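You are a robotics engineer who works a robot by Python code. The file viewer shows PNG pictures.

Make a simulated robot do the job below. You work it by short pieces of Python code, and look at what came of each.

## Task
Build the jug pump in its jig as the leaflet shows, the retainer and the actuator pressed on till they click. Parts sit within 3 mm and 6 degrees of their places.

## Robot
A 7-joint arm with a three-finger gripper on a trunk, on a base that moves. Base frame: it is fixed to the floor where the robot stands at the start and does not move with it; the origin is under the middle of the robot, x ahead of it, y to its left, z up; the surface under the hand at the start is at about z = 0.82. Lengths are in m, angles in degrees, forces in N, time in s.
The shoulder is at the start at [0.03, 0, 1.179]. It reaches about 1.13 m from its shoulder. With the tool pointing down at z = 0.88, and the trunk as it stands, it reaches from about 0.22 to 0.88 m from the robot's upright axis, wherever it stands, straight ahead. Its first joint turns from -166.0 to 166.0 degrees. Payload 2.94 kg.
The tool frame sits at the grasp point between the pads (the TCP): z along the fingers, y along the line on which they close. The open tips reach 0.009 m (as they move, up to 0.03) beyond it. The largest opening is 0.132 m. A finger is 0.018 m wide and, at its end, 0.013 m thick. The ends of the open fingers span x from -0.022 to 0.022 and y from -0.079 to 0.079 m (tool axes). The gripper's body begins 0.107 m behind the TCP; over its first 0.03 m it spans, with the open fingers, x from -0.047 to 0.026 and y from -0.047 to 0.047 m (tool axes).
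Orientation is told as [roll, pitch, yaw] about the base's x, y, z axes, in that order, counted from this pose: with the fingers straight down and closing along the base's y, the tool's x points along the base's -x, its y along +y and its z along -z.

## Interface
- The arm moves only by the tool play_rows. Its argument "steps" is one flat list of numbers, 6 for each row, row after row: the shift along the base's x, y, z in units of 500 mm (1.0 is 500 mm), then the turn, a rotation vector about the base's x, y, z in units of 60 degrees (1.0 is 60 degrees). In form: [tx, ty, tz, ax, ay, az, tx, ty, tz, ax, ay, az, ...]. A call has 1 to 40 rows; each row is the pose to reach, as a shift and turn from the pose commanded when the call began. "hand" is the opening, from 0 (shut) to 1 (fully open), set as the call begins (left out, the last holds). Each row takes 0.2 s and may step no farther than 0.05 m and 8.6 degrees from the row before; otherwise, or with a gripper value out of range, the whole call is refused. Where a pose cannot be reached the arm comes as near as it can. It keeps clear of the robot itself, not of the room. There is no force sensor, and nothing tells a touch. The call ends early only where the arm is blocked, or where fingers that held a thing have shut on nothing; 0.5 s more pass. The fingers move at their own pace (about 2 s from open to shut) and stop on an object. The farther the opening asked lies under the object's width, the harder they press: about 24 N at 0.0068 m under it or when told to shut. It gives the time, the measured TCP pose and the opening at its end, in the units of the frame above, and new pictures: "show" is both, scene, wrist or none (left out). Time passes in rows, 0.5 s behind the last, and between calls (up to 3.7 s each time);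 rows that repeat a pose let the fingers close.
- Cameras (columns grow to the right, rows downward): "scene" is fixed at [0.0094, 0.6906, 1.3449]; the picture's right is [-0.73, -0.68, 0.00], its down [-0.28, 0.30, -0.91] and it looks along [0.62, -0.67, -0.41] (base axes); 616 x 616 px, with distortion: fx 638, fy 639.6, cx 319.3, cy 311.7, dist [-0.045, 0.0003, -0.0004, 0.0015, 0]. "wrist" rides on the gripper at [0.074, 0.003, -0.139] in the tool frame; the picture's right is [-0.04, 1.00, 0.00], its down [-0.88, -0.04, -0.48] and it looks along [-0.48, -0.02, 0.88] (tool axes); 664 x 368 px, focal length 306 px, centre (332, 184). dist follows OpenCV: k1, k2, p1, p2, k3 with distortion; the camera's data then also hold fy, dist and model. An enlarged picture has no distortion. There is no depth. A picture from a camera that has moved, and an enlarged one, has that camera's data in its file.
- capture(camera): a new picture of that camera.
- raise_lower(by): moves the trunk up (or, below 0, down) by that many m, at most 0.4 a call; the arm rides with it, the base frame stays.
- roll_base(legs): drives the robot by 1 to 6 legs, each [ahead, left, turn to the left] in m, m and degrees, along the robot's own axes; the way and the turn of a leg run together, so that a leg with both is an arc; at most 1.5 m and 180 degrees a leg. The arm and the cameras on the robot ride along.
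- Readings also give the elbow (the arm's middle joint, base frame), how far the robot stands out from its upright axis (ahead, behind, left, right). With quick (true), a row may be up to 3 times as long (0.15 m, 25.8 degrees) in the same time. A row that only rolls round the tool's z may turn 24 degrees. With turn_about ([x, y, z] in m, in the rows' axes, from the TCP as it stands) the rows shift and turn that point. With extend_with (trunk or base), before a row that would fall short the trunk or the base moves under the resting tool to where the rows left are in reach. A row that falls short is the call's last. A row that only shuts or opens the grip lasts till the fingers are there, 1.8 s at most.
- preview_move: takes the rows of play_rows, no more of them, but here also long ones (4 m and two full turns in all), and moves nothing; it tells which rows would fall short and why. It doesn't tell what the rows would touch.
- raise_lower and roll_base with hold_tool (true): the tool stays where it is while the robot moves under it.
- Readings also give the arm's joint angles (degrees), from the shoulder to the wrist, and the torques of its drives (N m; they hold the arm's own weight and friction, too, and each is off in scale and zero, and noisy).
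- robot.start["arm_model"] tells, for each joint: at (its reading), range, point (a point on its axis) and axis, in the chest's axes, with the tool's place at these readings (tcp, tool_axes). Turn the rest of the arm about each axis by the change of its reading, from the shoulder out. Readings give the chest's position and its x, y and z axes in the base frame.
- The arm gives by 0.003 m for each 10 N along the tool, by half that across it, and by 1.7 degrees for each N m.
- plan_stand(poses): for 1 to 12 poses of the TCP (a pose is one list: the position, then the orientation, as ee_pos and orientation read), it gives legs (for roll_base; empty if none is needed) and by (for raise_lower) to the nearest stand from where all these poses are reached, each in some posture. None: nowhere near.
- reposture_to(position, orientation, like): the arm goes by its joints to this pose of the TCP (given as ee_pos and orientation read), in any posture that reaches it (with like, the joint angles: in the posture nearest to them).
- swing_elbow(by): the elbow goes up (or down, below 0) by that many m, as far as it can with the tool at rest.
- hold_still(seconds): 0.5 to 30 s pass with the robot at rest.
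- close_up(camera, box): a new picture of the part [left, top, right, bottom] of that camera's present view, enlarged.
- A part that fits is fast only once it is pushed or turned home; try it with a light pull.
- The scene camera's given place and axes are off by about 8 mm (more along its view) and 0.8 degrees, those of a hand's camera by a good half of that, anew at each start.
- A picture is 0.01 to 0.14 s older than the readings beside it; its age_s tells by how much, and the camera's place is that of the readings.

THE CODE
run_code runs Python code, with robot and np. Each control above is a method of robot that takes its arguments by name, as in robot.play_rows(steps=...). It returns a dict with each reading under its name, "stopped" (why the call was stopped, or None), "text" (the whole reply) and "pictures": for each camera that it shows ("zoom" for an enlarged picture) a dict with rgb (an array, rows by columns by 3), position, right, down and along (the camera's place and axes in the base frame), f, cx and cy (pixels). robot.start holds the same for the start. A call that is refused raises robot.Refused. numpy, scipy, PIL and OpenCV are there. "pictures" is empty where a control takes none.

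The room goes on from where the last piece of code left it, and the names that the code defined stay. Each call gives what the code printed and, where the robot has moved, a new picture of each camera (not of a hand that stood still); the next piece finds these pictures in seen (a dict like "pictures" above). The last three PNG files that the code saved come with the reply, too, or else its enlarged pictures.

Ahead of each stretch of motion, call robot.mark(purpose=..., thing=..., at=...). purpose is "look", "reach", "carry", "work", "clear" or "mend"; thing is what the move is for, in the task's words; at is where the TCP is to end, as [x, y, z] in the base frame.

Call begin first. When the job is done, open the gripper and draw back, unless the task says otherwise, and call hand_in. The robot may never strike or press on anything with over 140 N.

Request:
begin()

```text
The code runs in /workdir/runs/start0.
t: 0.0
ee_pos: [0.4933, 0.0728, 1.1623]
orientation: [0.0, 0.0, 0.1]
grip_width: 0.1319
joint angles: [-8.8, -3.7, 19.6, 104.4, 0.0, 59.6, 8.8]
joint torques: [-0.06, -16.53, -19.66, -11.31, 0.26, -0.29, 0.04]
elbow: [0.116, 0.0132, 1.6073]
trunk travel left (down, up): [-0.242, 0.298]
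robot x, y, heading: [0.0033, 0.0036, 0.3]
stands out: [0.548, 0.27, 0.276, 0.27]
chest position: [0.0043, 0.001, 1.1773]
chest axes: [[1.0, 0.0, -0.0033], [0.0, 1.0, -0.0014], [0.0033, 0.0014, 1.0]]
at 0 s; pictures: scene, wrist
```

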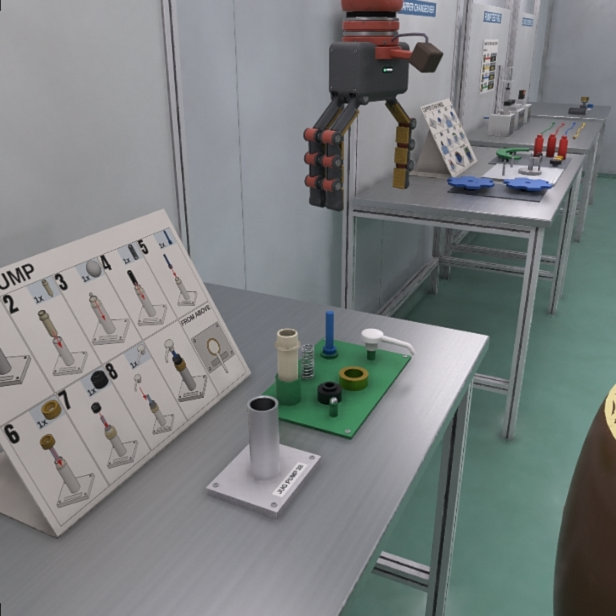

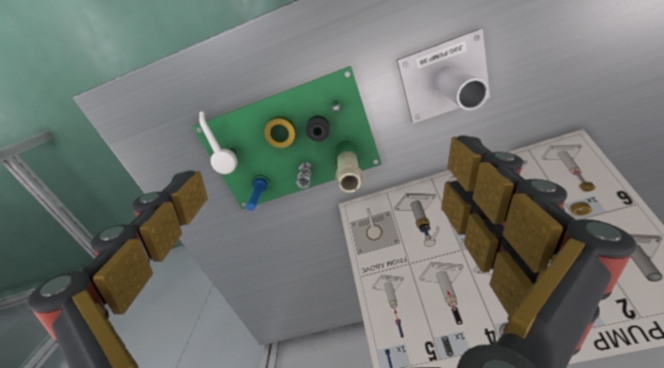

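```python
from PIL import Image
import json
print({k:(v if k not in('pictures','text') else None) for k,v in robot.start.items()})
for k,p in robot.start['pictures'].items():
    print(k,{a:b for a,b in p.items() if a!='rgb'})
def zoom(cam,box,name):
    r=robot.close_up(camera=cam,box=box)
    p=r['pictures']['zoom']
    Image.fromarray(p['rgb']).save(name)
    return p
z1=zoom('scene',[0,200,260,460],'z1.png')
z2=zoom('scene',[0,330,210,540],'z2.png')
z3=zoom('scene',[250,290,430,470],'z3.png')
print({a:b for a,b in z3.items() if a!='rgb'}, z3['rgb'].shape)
```

```text
{'stopped': None, 'text': None, 't': 0.0, 'ee_pos': [0.4933, 0.0728, 1.1623], 'orientation': [0.0, 0.0, 0.1], 'grip_width': 0.1319, 'joint angles': [-8.8, -3.7, 19.6, 104.4, 0.0, 59.6, 8.8], 'joint torques': [-0.06, -16.53, -19.66, -11.31, 0.26, -0.29, 0.04], 'elbow': [0.116, 0.0132, 1.6073], 'trunk travel left (down, up)': [-0.242, 0.298], 'robot x, y, heading': [0.0033, 0.0036, 0.3], 'stands out': [0.548, 0.27, 0.276, 0.27], 'chest position': [0.0043, 0.001, 1.1773], 'chest axes': [[1.0, 0.0, -0.0033], [0.0, 1.0, -0.0014], [0.0033, 0.0014, 1.0]], 'pictures': None, 'arm_model': {'at': [-8.82, -3.7, 19.59, 104.39, 0.0, 59.59, 8.83], 'range': [[-164.0, 164.0], [-84.0, 118.0], [-26.0, 95.0], [2.0, 147.0], [-164.0, 164.0], [-115.0, 115.0], [-172.0, 172.0]], 'point': [[0.0267, -0.0014, -0.1768], [0.0261, -0.0016, 0.0012], [0.0111, -0.0041, 0.2242], [0.1104, 0.0111, 0.4283], [0.244, 0.0319, 0.398], [0.484, 0.0692, 0.2574], [0.4844, 0.0693, 0.1874]], 'axis': [[0.0033, 0.0014, -1.0], [-0.1534, 0.9882, 0.0009], [-0.1534, 0.9882, 0.0009], [-0.1534, 0.9882, 0.0009], [0.855, 0.1332, -0.5012], [-0.1534, 0.9882, 0.0008], [0.0056, 0.0017, -1.0]], 'slides': [False, False, False, False, False, False, False], 'tcp': [0.4855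, 0.0697, -0.0106], 'tool_axes': [[-1.0, 0.0, -0.0056], [0.0, 1.0, 0.0017], [0.0056, 0.0017, -1.0]]}}
scene {'position': array([0.0094, 0.6906, 1.3449]), 'right': array([-0.7317, -0.6816,  0.    ]), 'down': array([-0.2823,  0.303 , -0.9102]), 'along': array([ 0.6204, -0.666 , -0.4141]), 'f': 638.0, 'cx': 319.3, 'cy': 311.7, 'fy': 639.6, 'dist': array([-0.045 ,  0.0003, -0.0004,  0.0015,  0.    ]), 'model': 'radial', 'age_s': 0.098}
wrist {'position': array([0.42  , 0.0746, 1.3015]), 'right': array([ 0.0443,  0.9991, -0.0021]), 'down': array([ 0.8789, -0.0379,  0.4755]), 'along': array([ 0.4749, -0.0229, -0.8797]), 'f': 306.5, 'cx': 332.0, 'cy': 184.0, 'age_s': 0.075}
{'position': array([0.0094, 0.6906, 1.3449]), 'right': array([-0.7317, -0.6816,  0.    ]), 'down': array([-0.2823,  0.303 , -0.9102]), 'along': array([ 0.6204, -0.666 , -0.4141]), 'f': 2175.2, 'cx': 237.4, 'cy': 74.6, 'age_s': 0.098} (616, 616, 3)
at 0 s; pictures: z1.png, z2.png, z3.png
```

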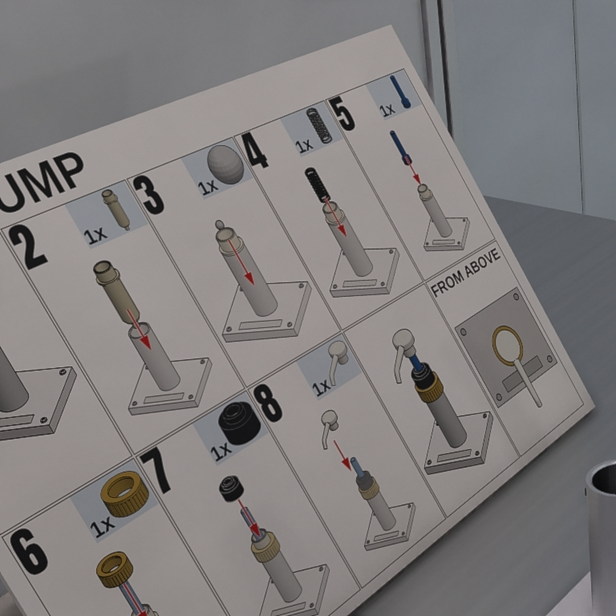

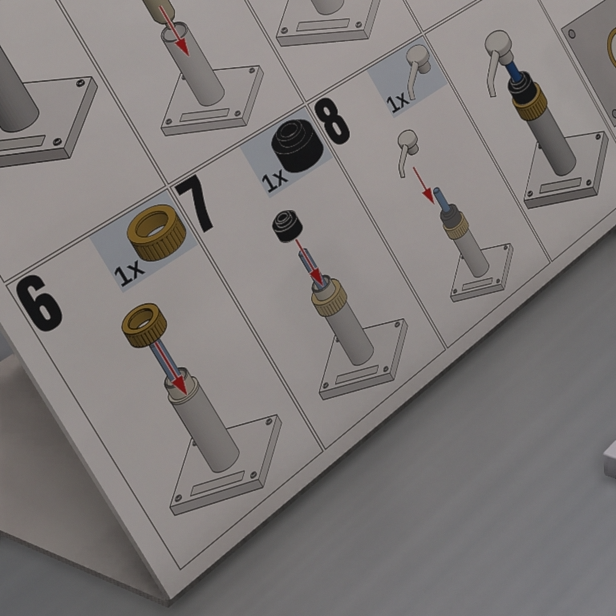

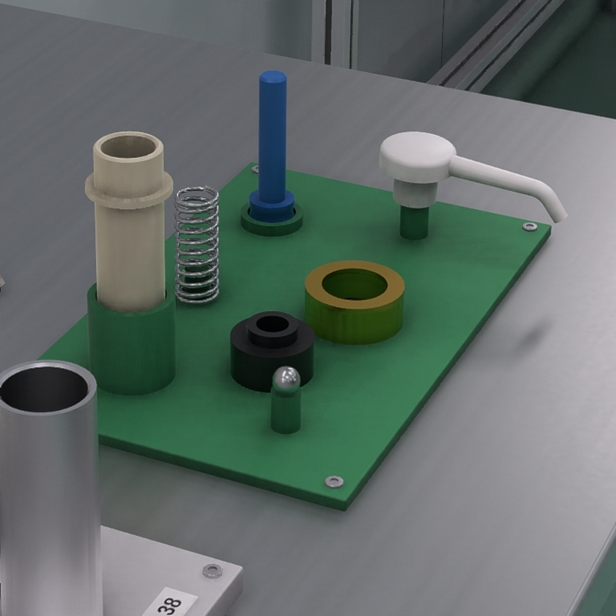

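```python
z1=zoom('scene',[150,290,255,395],'z1.png')
z2=zoom('scene',[105,215,210,320],'z2.png')
z3=zoom('wrist',[335,180,455,300],'z3.png')
print({a:b for a,b in z3.items() if a!='rgb'}, z3['rgb'].shape)
```

```text
{'position': array([0.42  , 0.0746, 1.3015]), 'right': array([ 0.0443,  0.9991, -0.0021]), 'down': array([ 0.8789, -0.0379,  0.4755]), 'along': array([ 0.4749, -0.0229, -0.8797]), 'f': 939.8, 'cx': 138.8, 'cy': 12.3, 'age_s': 0.075} (368, 664, 3)
at 0 s; pictures: z1.png, z2.png, z3.png
```

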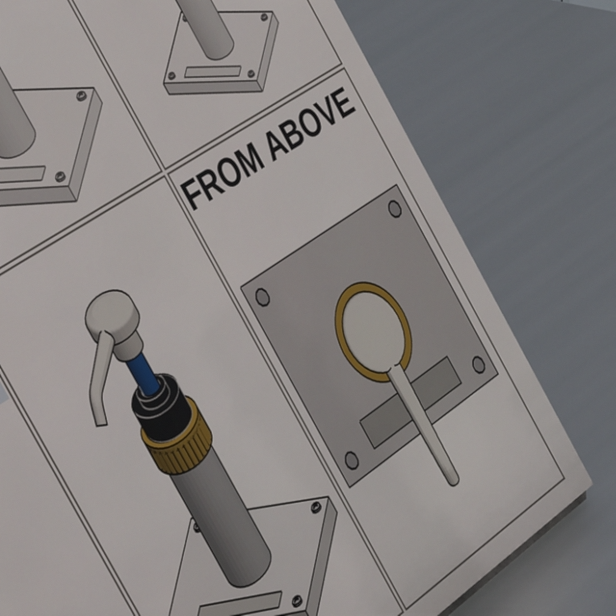

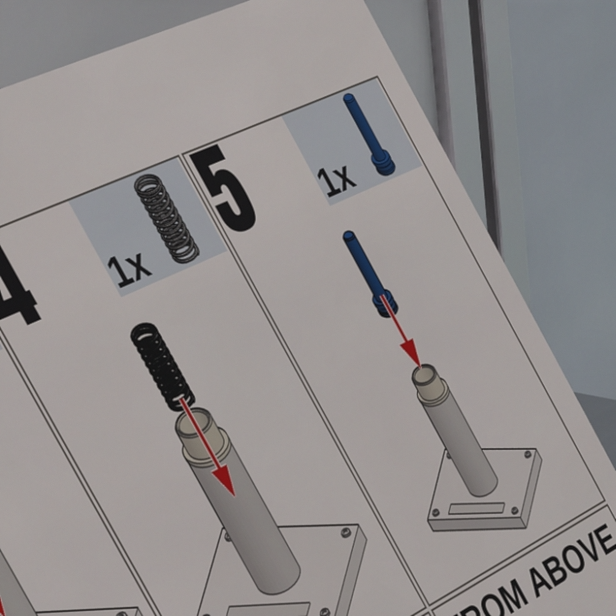

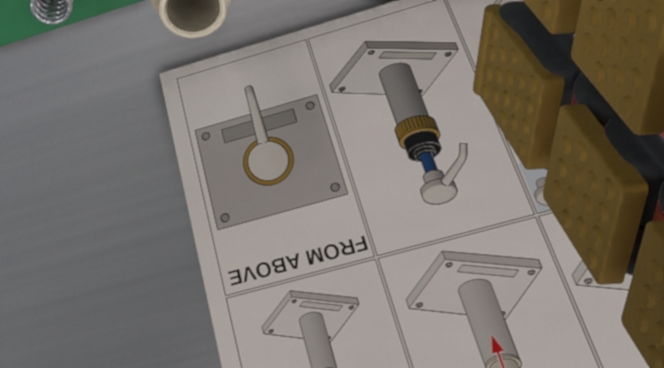

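```python
w1=zoom('wrist',[185,95,305,215],'z1.png')
w2=zoom('wrist',[270,60,410,200],'z2.png')
w3=zoom('wrist',[390,20,500,130],'z3.png')
for z in (w1,w2,w3): print({a:b for a,b in z.items() if a!='rgb'}, z['rgb'].shape)
```

```text
{'position': array([0.42  , 0.0746, 1.3015]), 'right': array([ 0.0443,  0.9991, -0.0021]), 'down': array([ 0.8789, -0.0379,  0.4755]), 'along': array([ 0.4749, -0.0229, -0.8797]), 'f': 939.8, 'cx': 598.8, 'cy': 272.9, 'age_s': 0.075} (368, 664, 3)
{'position': array([0.42  , 0.0746, 1.3015]), 'right': array([ 0.0443,  0.9991, -0.0021]), 'down': array([ 0.8789, -0.0379,  0.4755]), 'along': array([ 0.4749, -0.0229, -0.8797]), 'f': 805.6, 'cx': 311.0, 'cy': 325.9, 'age_s': 0.075} (368, 664, 3)
{'position': array([0.42  , 0.0746, 1.3015]), 'right': array([ 0.0443,  0.9991, -0.0021]), 'down': array([ 0.8789, -0.0379,  0.4755]), 'along': array([ 0.4749, -0.0229, -0.8797]), 'f': 1025.3, 'cx': -46.0, 'cy': 548.7, 'age_s': 0.075} (368, 664, 3)
at 0 s; pictures: z1.png, z2.png, z3.png
```

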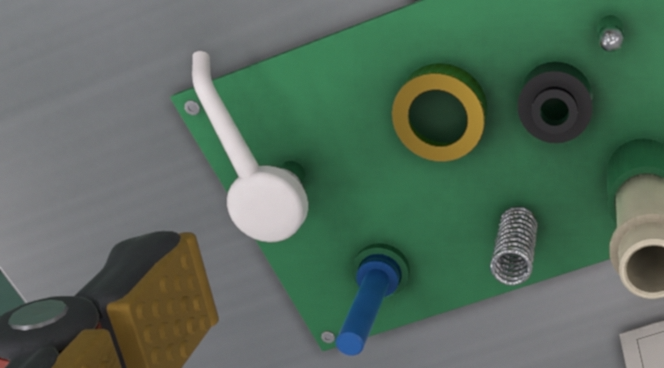

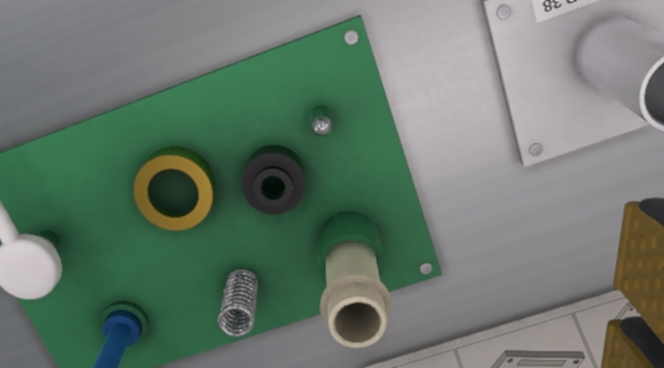

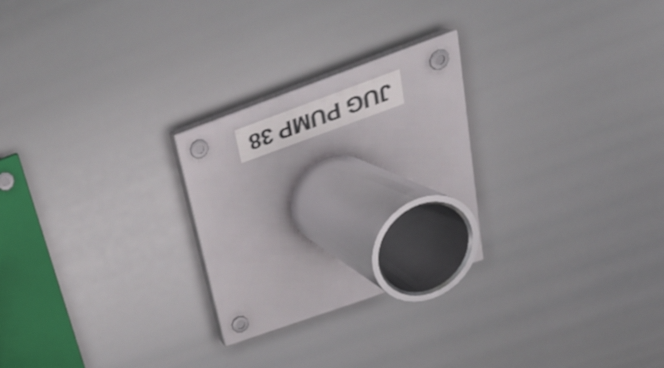

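```python
s_jig=zoom('scene',[200,388,330,518],'z1.png')
s_a=zoom('scene',[255,305,360,410],'z2.png')
s_b=zoom('scene',[310,320,425,440],'z3.png')
for z in (s_jig,s_a,s_b): print({a:b for a,b in z.items() if a in('f','cx','cy')}, z['rgb'].shape)
```

```text
{'f': 2996.9, 'cx': 565.5, 'cy': -357.7} (616, 616, 3)
{'f': 3735.1, 'cx': 377.3, 'cy': 39.8} (616, 616, 3)
{'f': 3273.5, 'cx': 60.3, 'cy': -42.5} (616, 616, 3)
at 0 s; pictures: z1.png, z2.png, z3.png
```

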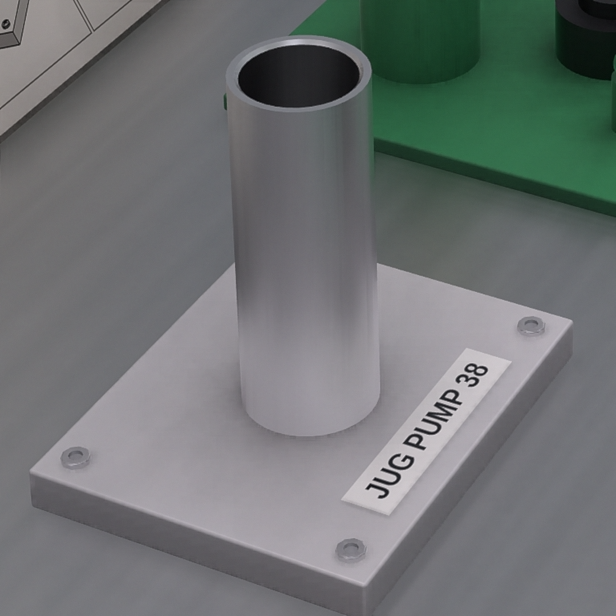

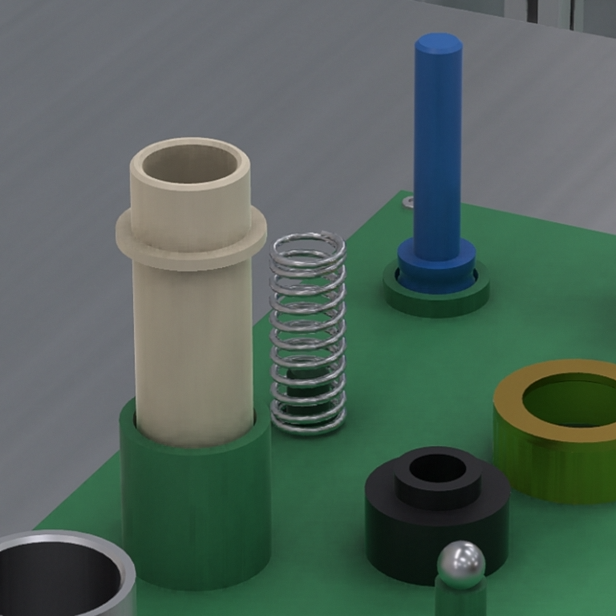

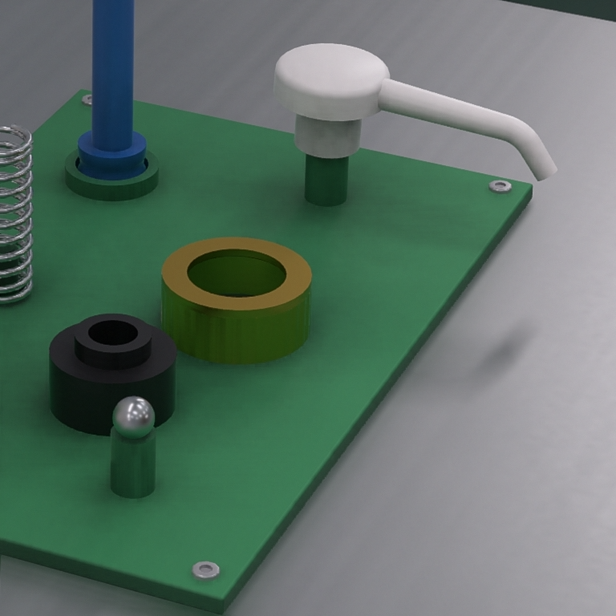

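```python
def ray(p,u,v):
    d=np.array(p['along'])+np.array(p['right'])*(u-p['cx'])/p['f']+np.array(p['down'])*(v-p['cy'])/p.get('fy',p['f'])
    return np.array(p['position']),d/np.linalg.norm(d)
def tri(obs):
    A=np.zeros((3,3));b=np.zeros(3);R=[ray(*o) for o in obs]
    for o,d in R:
        M=np.eye(3)-np.outer(d,d);A+=M;b+=M@o
    X=np.linalg.solve(A,b)
    return X,[float(np.linalg.norm(np.cross(X-o,d))*1000) for o,d in R]
def onz(p,u,v,z):
    o,d=ray(p,u,v);return o+d*(z-o[2])/d[2]
def proj(p,X):
    d=np.array(X)-p['position'];z=d@p['along']
    return np.stack([p['cx']+p['f']*(d@p['right'])/z,p['cy']+p.get('fy',p['f'])*(d@p['down'])/z],-1)
np.set_printoptions(precision=4,suppress=True)
pts={'jigtop':[(s_jig,299,73),(w3,424,248)],
'jigscrewA':[(s_jig,531,325),(w3,199,149)],
'jigscrewB':[(s_jig,351,549),(w3,439,60)],
'housetop':[(s_a,190,164),(w2,357,322)],
'pistontop':[(s_a,438,42),(w1,350,344)],
'springtop':[(s_a,308,249),(w2,236,319)],
'rettop':[(s_a,438,468),(w2,273,186)],
'ball':[(s_a,461,564),(w2,321,125)],
'collartop':[(s_b,236,273),(w2,173,193)],
'acttop':[(s_b,332,68),(w1,266,205)],
'trayscrew1':[(s_b,205,569),(w2,351,37)],
'trayscrew2':[(s_b,500,186),(w1,191,107)],
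}
for k,o in pts.items(): print(k,*tri(o))
s_g=zoom('scene',[290,80,430,220],'z1.png')
s_g2=zoom('scene',[280,0,460,180],'z2.png')
Image.fromarray(robot.start['pictures']['wrist']['rgb']).resize((1328,736),Image.LANCZOS).save('z3.png')
```

```text
jigtop [0.5136 0.2466 0.9146] [4.0846734868877945, 4.084673486888017]
jigscrewA [0.4895 0.1833 0.8113] [4.500397751412429, 4.500397751412514]
jigscrewB [0.4577 0.2838 0.8131] [4.55248495949583, 4.552484959495862]
housetop [0.6298 0.0912 0.9163] [3.177606184562667, 3.177606184562841]
pistontop [ 0.6884 -0.0694  0.8793] [3.2181872110237086, 3.2181872110236256]
springtop [0.6585 0.0176 0.8532] [3.5812516140266384, 3.5812516140268356]
rettop [0.5824 0.0455 0.8251] [4.363299012287675, 4.363299012287641]
ball [0.5462 0.0765 0.8251] [4.4841817337033305, 4.484181733703533]
collartop [ 0.5866 -0.0179  0.8179] [4.428451440641892, 4.42845144064195]
acttop [ 0.6213 -0.1094  0.8464] [4.713883672843425, 4.7138836728433935]
trayscrew1 [0.5007 0.0963 0.8038] [4.7527458474156665, 4.752745847415739]
trayscrew2 [ 0.5821 -0.1584  0.7963] [5.360244044664856, 5.360244044664897]
at 0 s; pictures: z1.png, z2.png, z3.png
```

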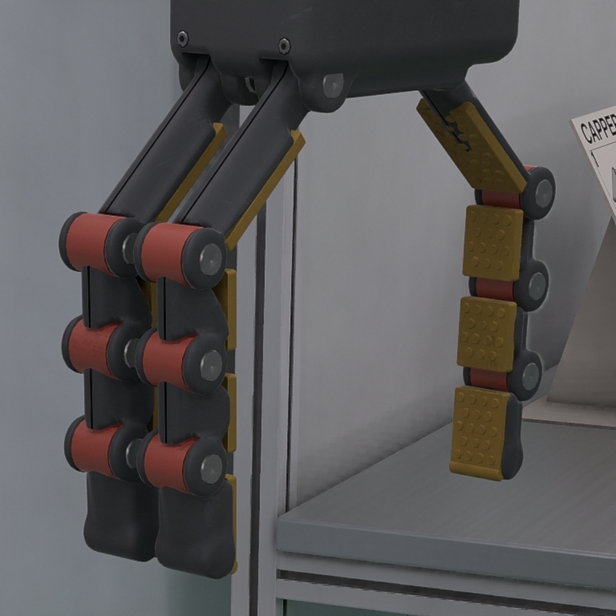

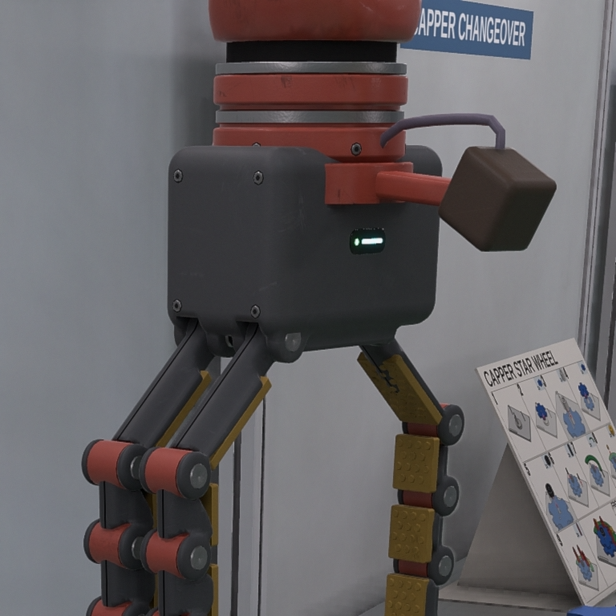

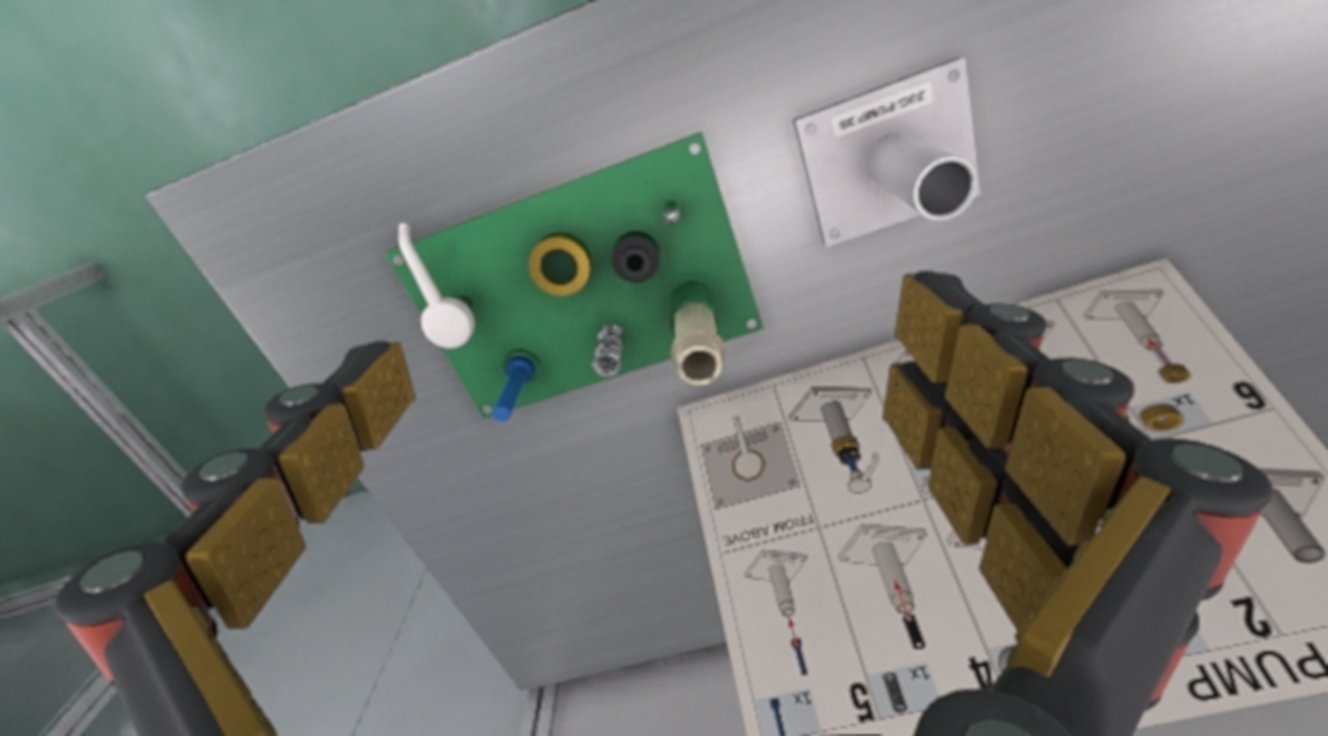

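```python
wf1=zoom('wrist',[120,165,230,226],'z1.png')
wf2=zoom('wrist',[420,130,530,240],'z2.png')
sf=zoom('scene',[300,110,420,230],'z3.png')
from scipy.spatial.transform import Rotation as Rot
R0=np.diag([-1.,1,-1])
def toolR(ori): return Rot.from_euler('xyz',ori,degrees=True).as_matrix()@R0
T0=np.array(robot.start['ee_pos']);Rt0=toolR(robot.start['orientation'])
for nm,p,L in (('wf1',wf1,[(.009,-.066,.009),(-.009,-.066,.009)]),('wf2',wf2,[(.022,.066,.009),(.004,.066,.009),(-.004,.066,.009),(-.022,.066,.009)]),('sf',sf,[(.009,-.066,.009),(-.009,-.066,.009),(.022,.066,.009),(.022,.079,.009),(-.022,.079,.009)])):
    print(nm,p['f'],[proj(p,T0+Rt0@np.array(l)).round(1) for l in L])
```

```text
wf1 1848.8 [array([544.3, -13.8]), array([590. , 163.6])]
wf2 1025.3 [array([299.8,  -6.1]), array([281.5, 104. ]), array([274. , 149.3]), array([258.2, 244. ])]
sf 3257.4 [array([565. , 376.7]), array([507.8, 365.7]), array([269.5, 485. ]), array([231.8, 496.2]), array([ 87.3, 461.9])]
at 0 s; pictures: z1.png, z2.png, z3.png
```

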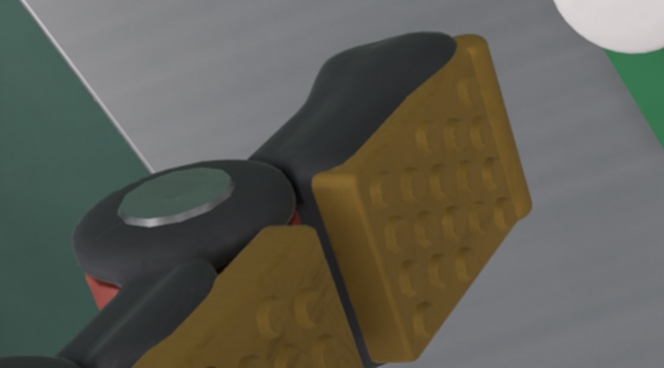

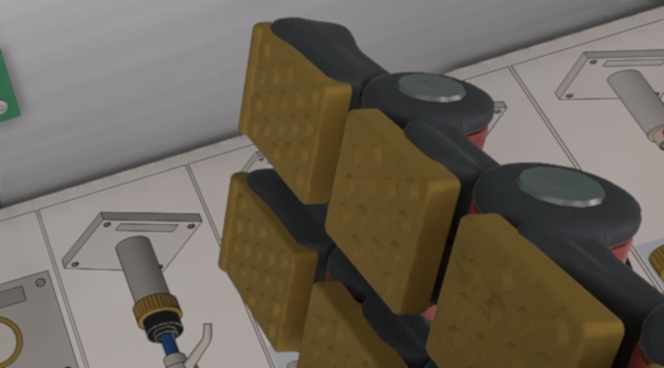

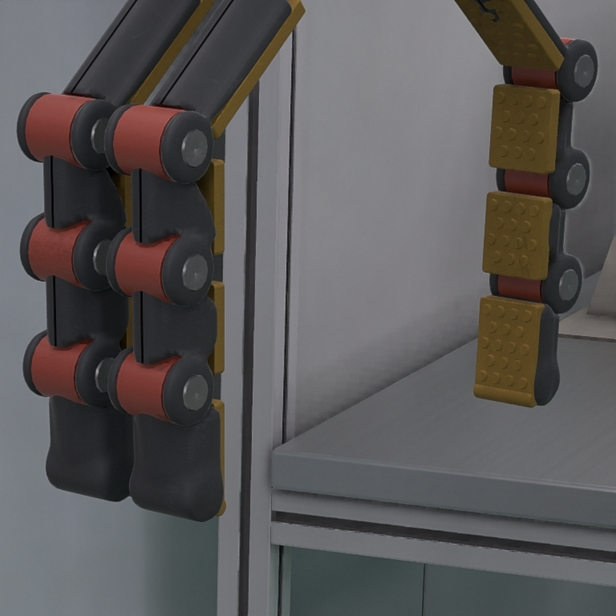

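```python
import cv2, pickle
from scipy.optimize import least_squares
from scipy.ndimage import map_coordinates, gaussian_filter
def zoom_px(cam,u,v,k=6):
    W,H=(616,616) if cam=='scene' else (664,368)
    w,h=int(round(W/k)),int(round(H/k))
    l=int(np.clip(round(u-w/2),0,W-w));t=int(np.clip(round(v-h/2),0,H-h))
    return robot.close_up(camera=cam,box=[l,t,l+w,t+h])['pictures']['zoom']
def circ(C,r,th): return np.array(C)+r*np.stack([np.cos(th),np.sin(th),0*th],-1)
def fit_circle(p,C,r,arc=None,ws=(8,4,2.5),fixr=False,N=120,sig=0.8):
    img=np.stack([gaussian_filter(p['rgb'][...,i].astype(float),sig) for i in range(3)],-1)
    C=np.array(C,float)
    a0=np.arctan2(*(p['position']-C)[[1,0]])
    th=a0+(np.linspace(0,2*np.pi,N,endpoint=False) if arc is None else np.radians(np.concatenate([np.linspace(a,b,max(4,int(N*(b-a)/360))) for a,b in arc])))
    H,W=img.shape[:2]
    for w in ws:
        P=proj(p,circ(C,r,th));Tn=proj(p,circ(C,r,th+1e-3))-P;Tn/=np.linalg.norm(Tn,axis=1)[:,None];Nn=np.stack([Tn[:,1],-Tn[:,0]],-1)
        s=np.arange(-w-1,w+1.01,0.25)
        Q=P[:,None]+s[None,:,None]*Nn[:,None]
        V=np.stack([map_coordinates(img[...,i],[Q[...,1]-.5,Q[...,0]-.5],order=1,mode='nearest') for i in range(3)],-1)
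        G=np.linalg.norm(V[:,8:]-V[:,:-8],axis=-1);ss=s[4:-4]
        j=G.argmax(1);E=P+ss[j][:,None]*Nn;g=G.max(1)
        ok=(j>0)&(j<len(ss)-1)&(E[:,0]>2)&(E[:,0]<W-2)&(E[:,1]>2)&(E[:,1]<H-2)&(g>4)
        def res(x):
            return ((proj(p,circ([x[0],x[1],C[2]],r if fixr else x[2],th))-E)*Nn).sum(1)[ok]
        o=least_squares(res,[C[0],C[1],r],loss='cauchy',f_scale=max(.5,w/5),x_scale=1e-3)
        C[:2]=o.x[:2]
        if not fixr:r=o.x[2]
    return dict(C=C,r=r,E=E[ok],th=th,err=float(np.median(np.abs(o.fun))),n=int(ok.sum()),p=p)
def crop_show(fs,size=300):
    f=fs[0];p=f['p'];P=np.concatenate([proj(p,circ(g['C'],g['r'],np.linspace(0,6.283,50))) for g in fs])
    c=(P.max(0)+P.min(0))/2;h=(P.max(0)-P.min(0)).max()*.7;k=size/(2*h)
    M=np.array([[k,0,size/2-k*(c[0]-.5)],[0,k,size/2-k*(c[1]-.5)]])
    im=cv2.warpAffine(p['rgb'],M,(size,size),flags=cv2.INTER_CUBIC)
    im=(255*(im/255.)**.7).astype(np.uint8)
    for g in fs:
        for q in proj(p,circ(g['C'],g['r'],g['th'][::3])):
            x,y=(q-c)*k+size/2;cv2.circle(im,(int(round(x)),int(round(y))),1,(255,0,0),-1)
    return im
def sheet(ims,name,n=4):
    ims=list(ims)
    while len(ims)%n: ims.append(0*ims[0])
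    Image.fromarray(np.concatenate([np.concatenate(ims[i:i+n],1) for i in range(0,len(ims),n)],0)).save(name)
# scene zooms
SZ={k:zoom_px('scene',*uv) for k,uv in dict(jig=(263,404),house=(288,345),pist=(330,335),ret=(338,392),act=(385,345),jA=(305,462),jB=(274,500),jC=(218,485),t1=(348,425)).items()}
WZ={k:zoom_px('wrist',*uv) for k,uv in dict(jig=(472,94),house=(355,176),pist=(254,195),ret=(320,122),col=(280,133),act=(222,152),jA=(420,62),jB=(465,42),jD=(418,117),t1=(347,80),t2=(198,128),spr=(304,175)).items()}
def c_in(p0,u,v,z): return onz(p0,u,v,z)
FS={};FW={}
FS['jig']=fit_circle(SZ['jig'],c_in(s_jig,299,73,.915),.0195)
FS['house']=fit_circle(SZ['house'],c_in(s_a,190,164,.916),.0122)
FS['pist']=fit_circle(SZ['pist'],c_in(s_a,438,45,.879),.0066,arc=[(90,270)])
FS['ret']=fit_circle(SZ['ret'],c_in(s_a,438,468,.825),.0076,ws=(4,3,2))
FS['col']=fit_circle(SZ['ret'],c_in(s_b,236,273,.818),.024)
FS['coli']=fit_circle(SZ['ret'],c_in(s_b,236,273,.818),.016)
FS['jA']=fit_circle(SZ['jA'],c_in(s_jig,531,325,.812),.004,ws=(4,3,2))
FS['jB']=fit_circle(SZ['jB'],c_in(s_jig,351,549,.812),.004,ws=(4,3,2))
FS['jC']=fit_circle(SZ['jC'],c_in(s_jig,75,456,.812),.004,ws=(4,3,2))
FS['t1']=fit_circle(SZ['t1'],c_in(s_b,205,569,.80),.004,ws=(4,3,2))
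FS['t2']=fit_circle(SZ['act'],c_in(s_b,500,186,.80),.004,ws=(4,3,2))
FW['jig']=fit_circle(WZ['jig'],c_in(w3,424,248,.915),.0195)
FW['house']=fit_circle(WZ['house'],c_in(w2,357,322,.916),.0122)
FW['pist']=fit_circle(WZ['pist'],c_in(w1,350,344,.879),.0066,arc=[(90,270)])
FW['ret']=fit_circle(WZ['ret'],c_in(w2,273,186,.825),.0076,ws=(4,3,2))
FW['col']=fit_circle(WZ['col'],c_in(w2,173,193,.818),.024)
FW['coli']=fit_circle(WZ['col'],c_in(w2,173,193,.818),.016)
FW['jA']=fit_circle(WZ['jA'],c_in(w3,199,149,.812),.004,ws=(4,3,2))
FW['jB']=fit_circle(WZ['jB'],c_in(w3,439,60,.812),.004,ws=(4,3,2))
FW['jD']=fit_circle(WZ['jD'],c_in(w3,239,324,.812),.004,ws=(4,3,2))
FW['t1']=fit_circle(WZ['t1'],c_in(w2,351,37,.80),.004,ws=(4,3,2))
FW['t2']=fit_circle(WZ['t2'],c_in(w1,191,107,.80),.004,ws=(4,3,2))
FW['t3']=fit_circle(WZ['house'],c_in(w2,426,269,.80),.004,ws=(4,3,2))
for F in (FS,FW):
    for k,f in F.items(): print(k,f['C'],round(f['r']*1000,2),round(f['err'],2),f['n'])
sheet([crop_show([f]) for f in FS.values()],'z1.png');sheet([crop_show([f]) for f in FW.values()],'z2.png')
```

```text
jig [0.5182 0.2473 0.915 ] 18.98 0.49 119
house [0.6363 0.0889 0.916 ] 13.63 0.33 106
pist [ 0.6931 -0.0704  0.879 ] 6.32 0.19 60
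ret [0.5873 0.0465 0.825 ] 7.55 0.24 120
col [ 0.5909 -0.0166  0.818 ] 23.83 0.48 120
coli [ 0.5909 -0.0166  0.818 ] 15.77 0.26 120
jA [0.4933 0.1854 0.812 ] 4.04 0.29 102
jB [0.4638 0.2841 0.812 ] 3.51 0.3 110
jC [0.544  0.3101 0.812 ] 3.82 0.3 110
t1 [0.5084 0.0941 0.8   ] 3.95 0.25 120
t2 [ 0.5826 -0.1498  0.8   ] 3.79 0.3 111
jig [0.5106 0.2442 0.915 ] 19.26 0.21 114
house [0.6273 0.0899 0.916 ] 12.48 0.13 120
pist [ 0.6854 -0.0709  0.879 ] 7.46 0.18 57
ret [0.5799 0.0431 0.825 ] 7.68 0.13 120
col [ 0.5831 -0.0201  0.818 ] 24.52 0.23 120
coli [ 0.5831 -0.0201  0.818 ] 16.12 0.23 120
jA [0.4857 0.1807 0.812 ] 4.18 0.24 120
jB [0.4539 0.2815 0.812 ] 4.2 0.25 118
jD [0.5667 0.206  0.812 ] 4.23 0.3 120
t1 [0.4975 0.094  0.8   ] 3.88 0.23 120
t2 [ 0.5771 -0.1592  0.8   ] 4.04 0.22 120
t3 [0.6498 0.1419 0.8   ] 3.95 0.21 120
at 0 s; pictures: z1.png, z2.png
```

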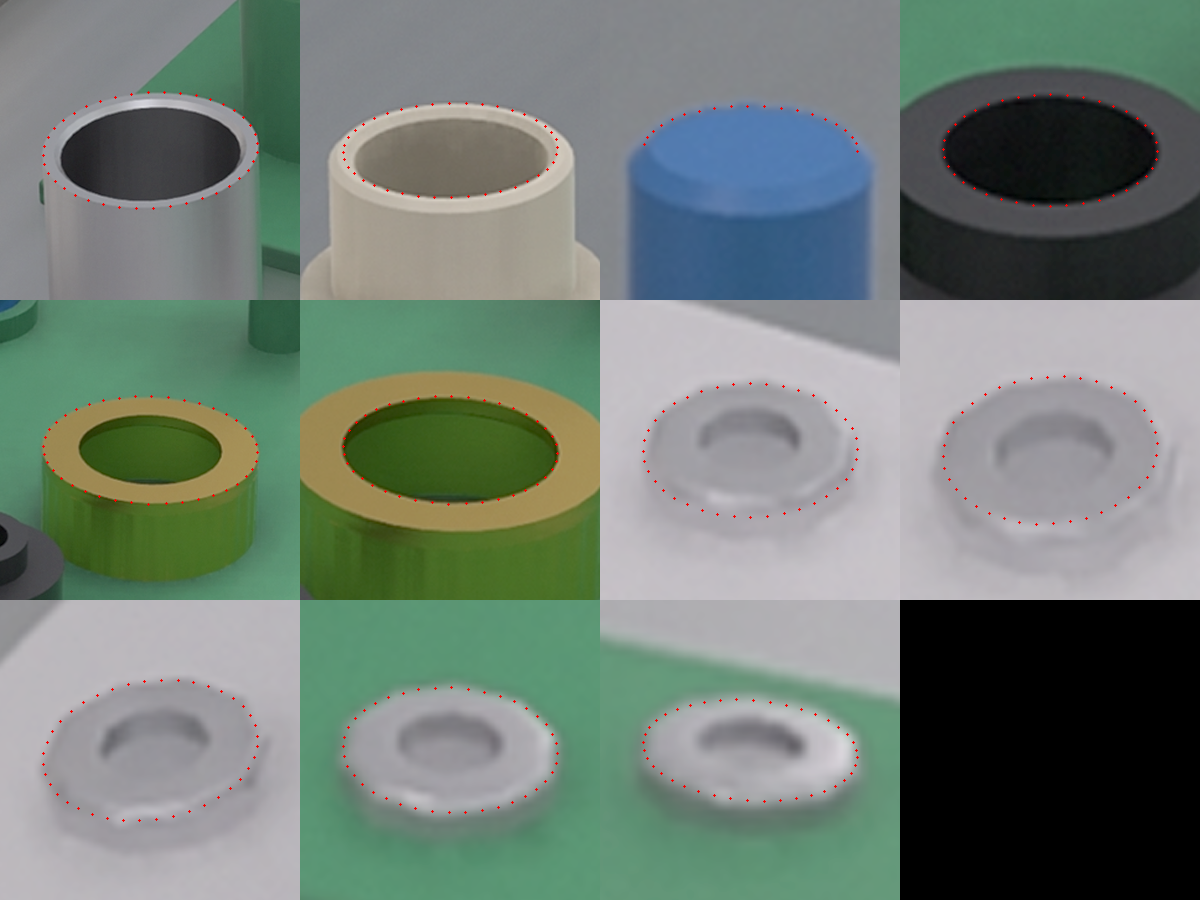

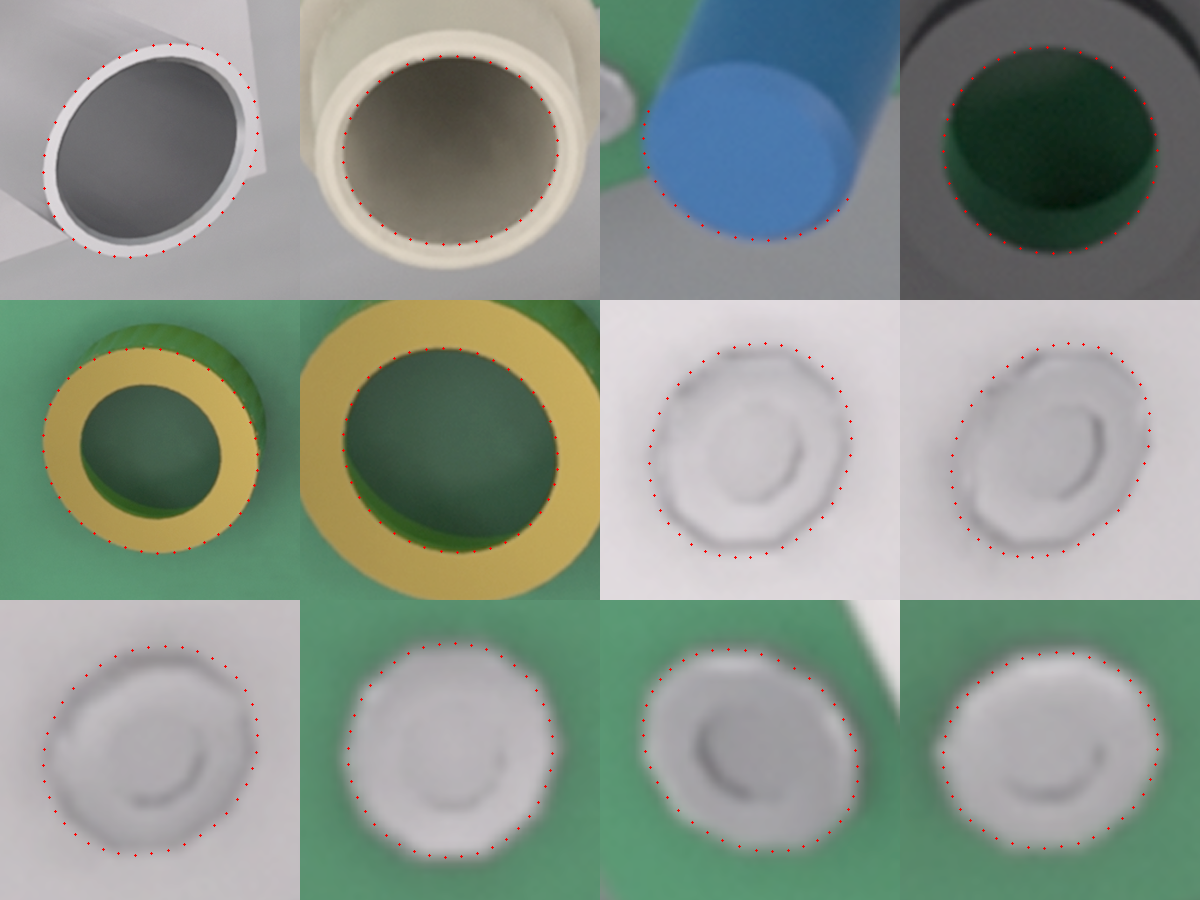

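```python
FS['house']=fit_circle(SZ['house'],c_in(s_a,190,164,.916),.0122,ws=(3,2,2))
FS['pist']=fit_circle(SZ['pist'],c_in(s_a,438.5,45,.879),.007,arc=[(-100,100)],ws=(3,2,2))
FW['pist']=fit_circle(WZ['pist'],c_in(w1,350,343.5,.879),.007,ws=(3,2,2))
sheet([crop_show([f]) for f in (FS['house'],FS['pist'],FW['pist'])],'z1.png',3)
def camR(p): 
    M=np.stack([p['right'],p['down'],p['along']],1);U,_,Vt=np.linalg.svd(M);return U@Vt
VIEWS={};OBS=[];FING=[]
def add_view(n,p,cam): VIEWS[n]=dict(pos=np.array(p['position']),R=camR(p),cam=cam)
def nrm(p,uv): return np.array([(uv[0]-p['cx'])/p['f'],(uv[1]-p['cy'])/p.get('fy',p['f'])])
def add_fit(n,k,f,sig_mm=.15):
    d=np.linalg.norm(f['C']-f['p']['position']);OBS.append((n,k,nrm(f['p'],proj(f['p'],f['C'])),sig_mm*1e-3/d))
add_view('S',SZ['jig'],'scene');add_view('W0',WZ['jig'],'wrist')
for n,F in (('S',FS),('W0',FW)):
    for k,f in F.items():
        if k!='coli': add_fit(n,k,f,.3 if (k[0] in 'jt' and k!='jig') or k=='pist' else .12)
def add_fing(n,p,uv,X,s): FING.append((n,np.array(X),nrm(p,uv),s*1e-3/np.linalg.norm(X-p['position'])))
for p,uv,l in [(wf1,(484,37),(.009,-.066,.009)),(wf1,(532,209),(-.009,-.066,.009)),(wf2,(255,24),(.022,.066,.009)),(wf2,(240,130),(.004,.066,.009)),(wf2,(232,175),(-.004,.066,.009)),(wf2,(219,264),(-.022,.066,.009))]:
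    add_fing('W0',p,uv,T0+Rt0@np.array(l),.6)
for p,uv,l in [(sf,(534,407),(.009,-.066,.009)),(sf,(475,396),(-.009,-.066,.009)),(sf,(227,514),(.022,.066,.009))]:
    add_fing('S',p,uv,T0+Rt0@np.array(l),1.2)
LM={k:f['C'].copy() for F in (FS,FW) for k,f in F.items() if k!='coli'}
CAL={'scene':np.zeros(6),'wrist':np.zeros(6)};VD={}
def BA(verbose=True,sp=.0003,sr=.08):
    global COV
    keys=list(LM);wv=[n for n in VIEWS if VIEWS[n]['cam']=='wrist']
    x0=np.concatenate([CAL['scene'],CAL['wrist']]+[LM[k] for k in keys]+[VD.get(n,np.zeros(6)) for n in wv])
    def unpack(x):
        return {'scene':x[:6],'wrist':x[6:12]},{k:x[12+3*i:15+3*i] for i,k in enumerate(keys)},{n:x[12+3*len(keys)+6*i:][:6] for i,n in enumerate(wv)}
    def res(x):
        cal,lm,vd=unpack(x);P={};P0={}
        for n,v in VIEWS.items():
            c=cal[v['cam']];P0[n]=(v['pos']+v['R']@c[:3],v['R']@Rot.from_rotvec(c[3:]).as_matrix())
            c=c+vd.get(n,0);P[n]=(v['pos']+v['R']@c[:3],v['R']@Rot.from_rotvec(c[3:]).as_matrix())
        r=[]
        for n,k,ab,s in OBS:
            d=(lm[k]-P[n][0])@P[n][1];r+=list((d[:2]/d[2]-ab)/s)
        for n,X,ab,s in FING:
            d=(X-P0[n][0])@P0[n][1];r+=list((d[:2]/d[2]-ab)/s)
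        r+=list(cal['scene']/np.array([.006,.006,.01]+[np.radians(.6)]*3))+list(cal['wrist']/np.array([.004,.004,.005]+[np.radians(.4)]*3))
        for n in wv: r+=list(vd[n]/np.array([sp]*3+[np.radians(sr)]*3))
        for g in (['jA','jB','jC','jD'],['t1','t2','t3','t4']):
            g=[k for k in g if k in lm]
            r+=[(lm[k][2]-lm[g[0]][2])/1e-4 for k in g[1:]]
        r+=list((lm['jA']+lm['jC']-lm['jB']-lm['jD'])[:2]/1e-4)
        return np.array(r)
    o=least_squares(res,x0,x_scale=1e-3,loss='soft_l1',f_scale=2)
    cal,lm,vd=unpack(o.x);CAL.update(cal);LM.update(lm);VD.update(vd)
    sd=unpack(np.sqrt(np.diag(np.linalg.pinv(o.jac.T@o.jac))))
    if verbose:
        print('cost',round(o.cost,1),'n',len(o.fun)-len(x0))
        for c in cal: print(c,(cal[c][:3]*1000).round(2),np.degrees(cal[c][3:]).round(2),'sd',(sd[0][c][:3]*1000).round(2),np.degrees(sd[0][c][3:]).round(2))
        for k in lm: print(k,lm[k],(sd[1][k]*1000).round(2))
        for n in wv: print(n,(vd[n][:3]*1000).round(2),np.degrees(vd[n][3:]).round(2))
        print('big',[(a[0],a[1] if isinstance(a[1],str) else 'fing',o.fun[2*i:2*i+2].round(1)) for i,a in enumerate(OBS+FING) if np.abs(o.fun[2*i:2*i+2]).max()>2])
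BA()
```

```text
cost 5.7 n 31
scene [ 8.1   2.35 10.72] [ 0.78  0.15 -0.25] sd [2.89 2.35 5.81] [0.16 0.21 0.22]
wrist [ 5.45 -4.4  -1.85] [-0.1   0.17  0.17] sd [0.85 0.85 0.59] [0.28 0.24 0.16]
jig [0.5034 0.2443 0.9312] [1.47 1.3  2.46]
house [0.6125 0.096  0.9368] [1.86 1.02 2.38]
pist [ 0.6645 -0.0546  0.9057] [2.56 1.96 2.79]
ret [0.568  0.052  0.8495] [1.98 1.32 3.12]
col [ 0.5704 -0.0076  0.8445] [2.06 1.63 3.19]
jA [0.4795 0.1836 0.8328] [1.75 1.28 3.38]
jB [0.4494 0.2804 0.8329] [1.84 1.65 3.38]
jC [0.5271 0.3049 0.8328] [2.18 1.82 3.38]
t1 [0.4898 0.1004 0.827 ] [1.76 1.21 3.37]
t2 [ 0.5646 -0.1388  0.827 ] [2.27 2.67 3.38]
jD [0.5572 0.208  0.8328] [2.14 1.38 3.38]
t3 [0.6342 0.1456 0.827 ] [2.63 1.43 3.37]
W0 [ 0.01  0.04 -0.02] [-0.01  0.    0.01]
big []
at 0 s; pictures: z1.png
```

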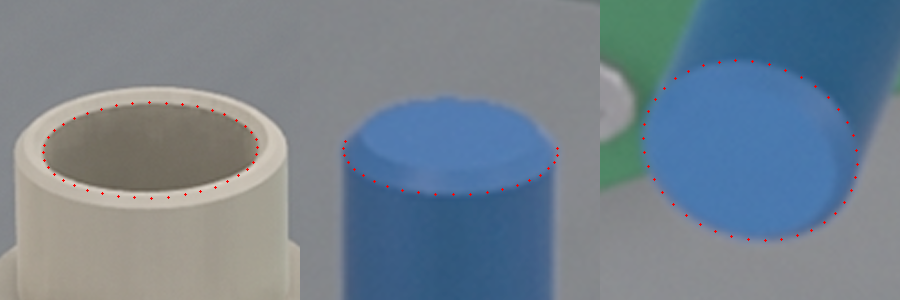

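```python
def cor(p,cam,vd=None):
    c=CAL[cam]+(0 if vd is None else vd);R=camR(p);q=dict(p);q['position']=p['position']+R@c[:3];R=R@Rot.from_rotvec(c[3:]).as_matrix()
    q['right'],q['down'],q['along']=R.T;q['raw']=p;return q
def zon(p,xy,u,v):
    o,d=ray(p,u,v);t=((np.array(xy[:2])-o[:2])@d[:2])/(d[:2]@d[:2]);X=o+t*d;return X[2]
def wid(p,X,px): return px*((np.array(X)-p['position'])@p['along'])/p['f']
def zfront(p,xy,r,u,v):
    n=(p['position']-np.array([xy[0],xy[1],0]))[:2];n/=np.linalg.norm(n);return zon(p,np.array(xy[:2])+r*n,u,v)
def dims():
    a,b,j=cor(s_a,'scene'),cor(s_b,'scene'),cor(s_jig,'scene')
    W1,W2=cor(w1,'wrist'),cor(w2,'wrist')
    H=LM['house'];print('house OD',wid(a,H,120),'flange',wid(a,H,151),'ID',wid(a,H,94),'body',wid(a,H-[0,0,.04],118),'holder',wid(a,H-[0,0,.08],151))
    print(' top',zon(a,H,190,163),'flange top',zfront(a,H,.0182,191,258),'flange bot',zfront(a,H,.0182,191,270),'holder top',zfront(a,H,.019,195,469),'holder bot',zfront(a,H,.019,197,589))
    J=LM['jig'];print('jig OD',wid(j,J,147),'ID',wid(j,J,121),'base',zfront(j,J,.018,310,436))
    P=LM['pist'];print('stem',wid(a,P,47),'head',wid(a,P-[0,0,.06],78),'top',zon(a,P,438,41),'head top',zon(a,P,436,254),'head bot',zfront(a,P,.0113,436,287),'ring top',zfront(a,P,.0158,436,303),'base',zfront(a,P,.0158,436,316))
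    Q=LM['ret'];print('ret OD',wid(a,Q,144),'neck',wid(a,Q,86),'hole',wid(a,Q,57),'top',zon(a,Q,438,468),'shoulder',zon(a,Q,437,491),'base',zfront(a,Q,.019,437,580))
    Cc=LM['col'];print('col OD',wid(b,Cc,150),'ID',wid(b,Cc,99),'top',zon(b,Cc,236,273),'base',zfront(b,Cc,.023,236,360))
    B=tri([(a,461,564),(W2,321,125)]);print('ball',B,wid(a,B[0],47))
    S=tri([(a,308,249),(W2,236,319)]);print('spring',S,wid(a,S[0],76),'base',zfront(a,S[0],.0103,308,435))
    A=tri([(b,332,68),(W1,266,205)]);print('act',A,wid(b,A[0],116),'skirt',wid(b,A[0],66),'post',wid(b,A[0],43),'head bot',zfront(b,A[0],.0185,330,121),'skirt bot',zfront(b,A[0],.011,328,158),'base',zfront(b,A[0],.007,326,206))
    print('spout tip',tri([(b,547,175),(W1,200,56)]),'knee',tri([(b,516,128),(W1,202,83)]))
    print('leaflet corner',onz(cor(z3,'wrist'),160,73,.822))
dims()
```

```text
house OD 0.029815672441161914 flange 0.03751805448846207 ID 0.02335561007891017 body 0.029826417648390315 holder 0.03881735339131652
 top 0.9373134563788386 flange top 0.9201464081938997 flange bot 0.916837058948559 holder top 0.860967755455651 holder bot 0.8256729423047775
jig OD 0.03741380858913344 ID 0.030796400267245897 base 0.8312957649751288
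stem 0.013515580791854647 head 0.022933483570503357 top 0.9067550288969879 head top 0.8381707811225068 head bot 0.8331038689074391 ring top 0.8301926946901838 base 0.8259119133782034
ret OD 0.03720085454197171 neck 0.02221717701812199 hole 0.014725338256197136 top 0.8494418953002499 shoulder 0.8425869064430015 base 0.8275361724089362
col OD 0.04620908070260256 ID 0.030497993263717688 top 0.8444438549008801 base 0.8271608800836032
ball (array([0.5329, 0.0816, 0.8486]), [0.3612266788100516, 0.3612266788099417]) 0.011621419539263794
spring (array([0.6382, 0.0266, 0.8787]), [0.43935035278781565, 0.43935035278770906]) 0.020632048270157244 base 0.8269599364602431
act (array([ 0.6013, -0.0924,  0.8746]), [0.6394669253029251, 0.6394669253031388]) 0.038009230251494774 skirt 0.021625941349988406 post 0.014089628455295477 head bot 0.8645106794577307 skirt bot 0.8472281043257637 base 0.8273270914075136
spout tip (array([ 0.5316, -0.1171,  0.8509]), [0.41571073902143885, 0.41571073902119404]) knee (array([ 0.5409, -0.1123,  0.8663]), [0.9190137893667165, 0.9190137893665468])
leaflet corner [0.7173 0.0802 0.822 ]
at 0 s; pictures: none, as the robot has not moved
```

```python
CMD=dict(p=np.array(robot.start['ee_pos']),R=Rot.from_euler('xyz',[0,0,0],degrees=True))
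LOG=[];WMAX=.132
def report(r):
    global LAST
    LAST=r;LOG.append((CMD['p'].copy(),CMD['R'].as_euler('xyz',degrees=True),{k:v for k,v in r.items() if k not in('pictures','text')}))
    print('t',r['t'],'stop',r['stopped'],'pos',r['ee_pos'],'d_mm',((np.array(r['ee_pos'])-CMD['p'])*1000).round(1),'ori',r['orientation'],'w',r['grip_width'],'\n  q',r['joint angles'],'tau',r['joint torques'],'chest',r['chest position'])
def make_rows(wps,ori=None,v=.04,a=.016,blend=.03,vend=None,hold=0,turn_by=1.0):
    pts=[CMD['p']]+[np.array(w,float) for w in wps];path=[pts[0]]
    for i in range(1,len(pts)-1):
        A,B,C=pts[i-1:i+2];la,lc=np.linalg.norm(B-A),np.linalg.norm(C-B)
        bl=blend[i-1] if hasattr(blend,'__len__') else blend
        p0=B+(A-B)/la*min(bl,la*(.5 if i>1 else 1));p2=B+(C-B)/lc*min(bl,lc*(.5 if i<len(pts)-2 else 1))
        path+=[(1-t)**2*p0+2*t*(1-t)*B+t*t*p2 for t in np.linspace(0,1,12)]
    path=np.array(path+[pts[-1]]);s=np.r_[0,np.cumsum(np.linalg.norm(np.diff(path,axis=0),axis=1)+1e-12)];L=s[-1]
    R1=CMD['R'] if ori is None else Rot.from_euler('xyz',[0,0,ori] if np.isscalar(ori) else ori,degrees=True)
    rv=np.degrees((R1*CMD['R'].inv()).as_rotvec())
    for n in range(1,41):
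        i=np.arange(n);st=np.minimum(v,np.minimum(a*(i+.6),a*(n-i-.5)))
        if st.sum()>=L and np.linalg.norm(rv)*st.max()/st.sum()/turn_by<=8: break
    u=np.cumsum(st)/st.sum()
    P=np.stack([np.interp(u*L,s,path[:,k]) for k in range(3)],1)
    rows=np.c_[(P-pts[0])/.5,np.minimum(1,u/turn_by)[:,None]*rv/60]
    rows=np.r_[rows,np.repeat(rows[-1:],hold,0)]
    return rows,pts[-1],R1
def go(wps,ori=None,w=None,**k):
    rows,p,R=make_rows(wps,ori,**k);kw={} if w is None else dict(hand=float(np.clip(w/WMAX,0,1)))
    r=robot.play_rows(steps=[float(x) for x in rows.ravel()],**kw);CMD.update(p=p,R=R);report(r)
    if r['stopped']: print(r['text'])
    return r
def grip(w):
    r=robot.play_rows(steps=[0.]*6,hand=float(np.clip(w/WMAX,0,1)));report(r);return r
def mark(purpose,thing,at): robot.mark(purpose=purpose,thing=thing,at=[round(float(x),4) for x in at])
H=LM['house']
mark('reach','housing',[H[0],H[1],.951])
r=go([[H[0],H[1],1.005]],0,w=.056)
print(r['text'])
```

```text
t 2.9 stop None pos [0.6119, 0.0952, 1.0079] d_mm [-0.6 -0.8  2.9] ori [0.1, -0.1, 0.0] w 0.0559 
  q [-9.2, 18.0, 24.4, 90.2, 0.0, 47.0, 9.3] tau [-0.44, -25.72, -23.25, -10.37, 0.21, -0.13, 0.11] chest [0.0055, 0.0019, 1.1784]
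t: 2.9
ee_pos: [0.6119, 0.0952, 1.0079]
orientation: [0.1, -0.1, 0.0]
grip_width: 0.0559
joint angles: [-9.2, 18.0, 24.4, 90.2, 0.0, 47.0, 9.3]
joint torques: [-0.44, -25.72, -23.25, -10.37, 0.21, -0.13, 0.11]
elbow: [0.2787, 0.039, 1.5288]
joints allow a turn about the tool's z of: [160.0, -180.0]
trunk travel left (down, up): [-0.242, 0.298]
robot x, y, heading: [0.0033, 0.0036, 0.3]
stands out: [0.669, 0.27, 0.277, 0.27]
chest position: [0.0055, 0.0019, 1.1784]
chest axes: [[1.0, 0.0, -0.0048], [0.0, 1.0, -0.0016], [0.0048, 0.0016, 1.0]]
at 3 s; pictures: scene, wrist
```

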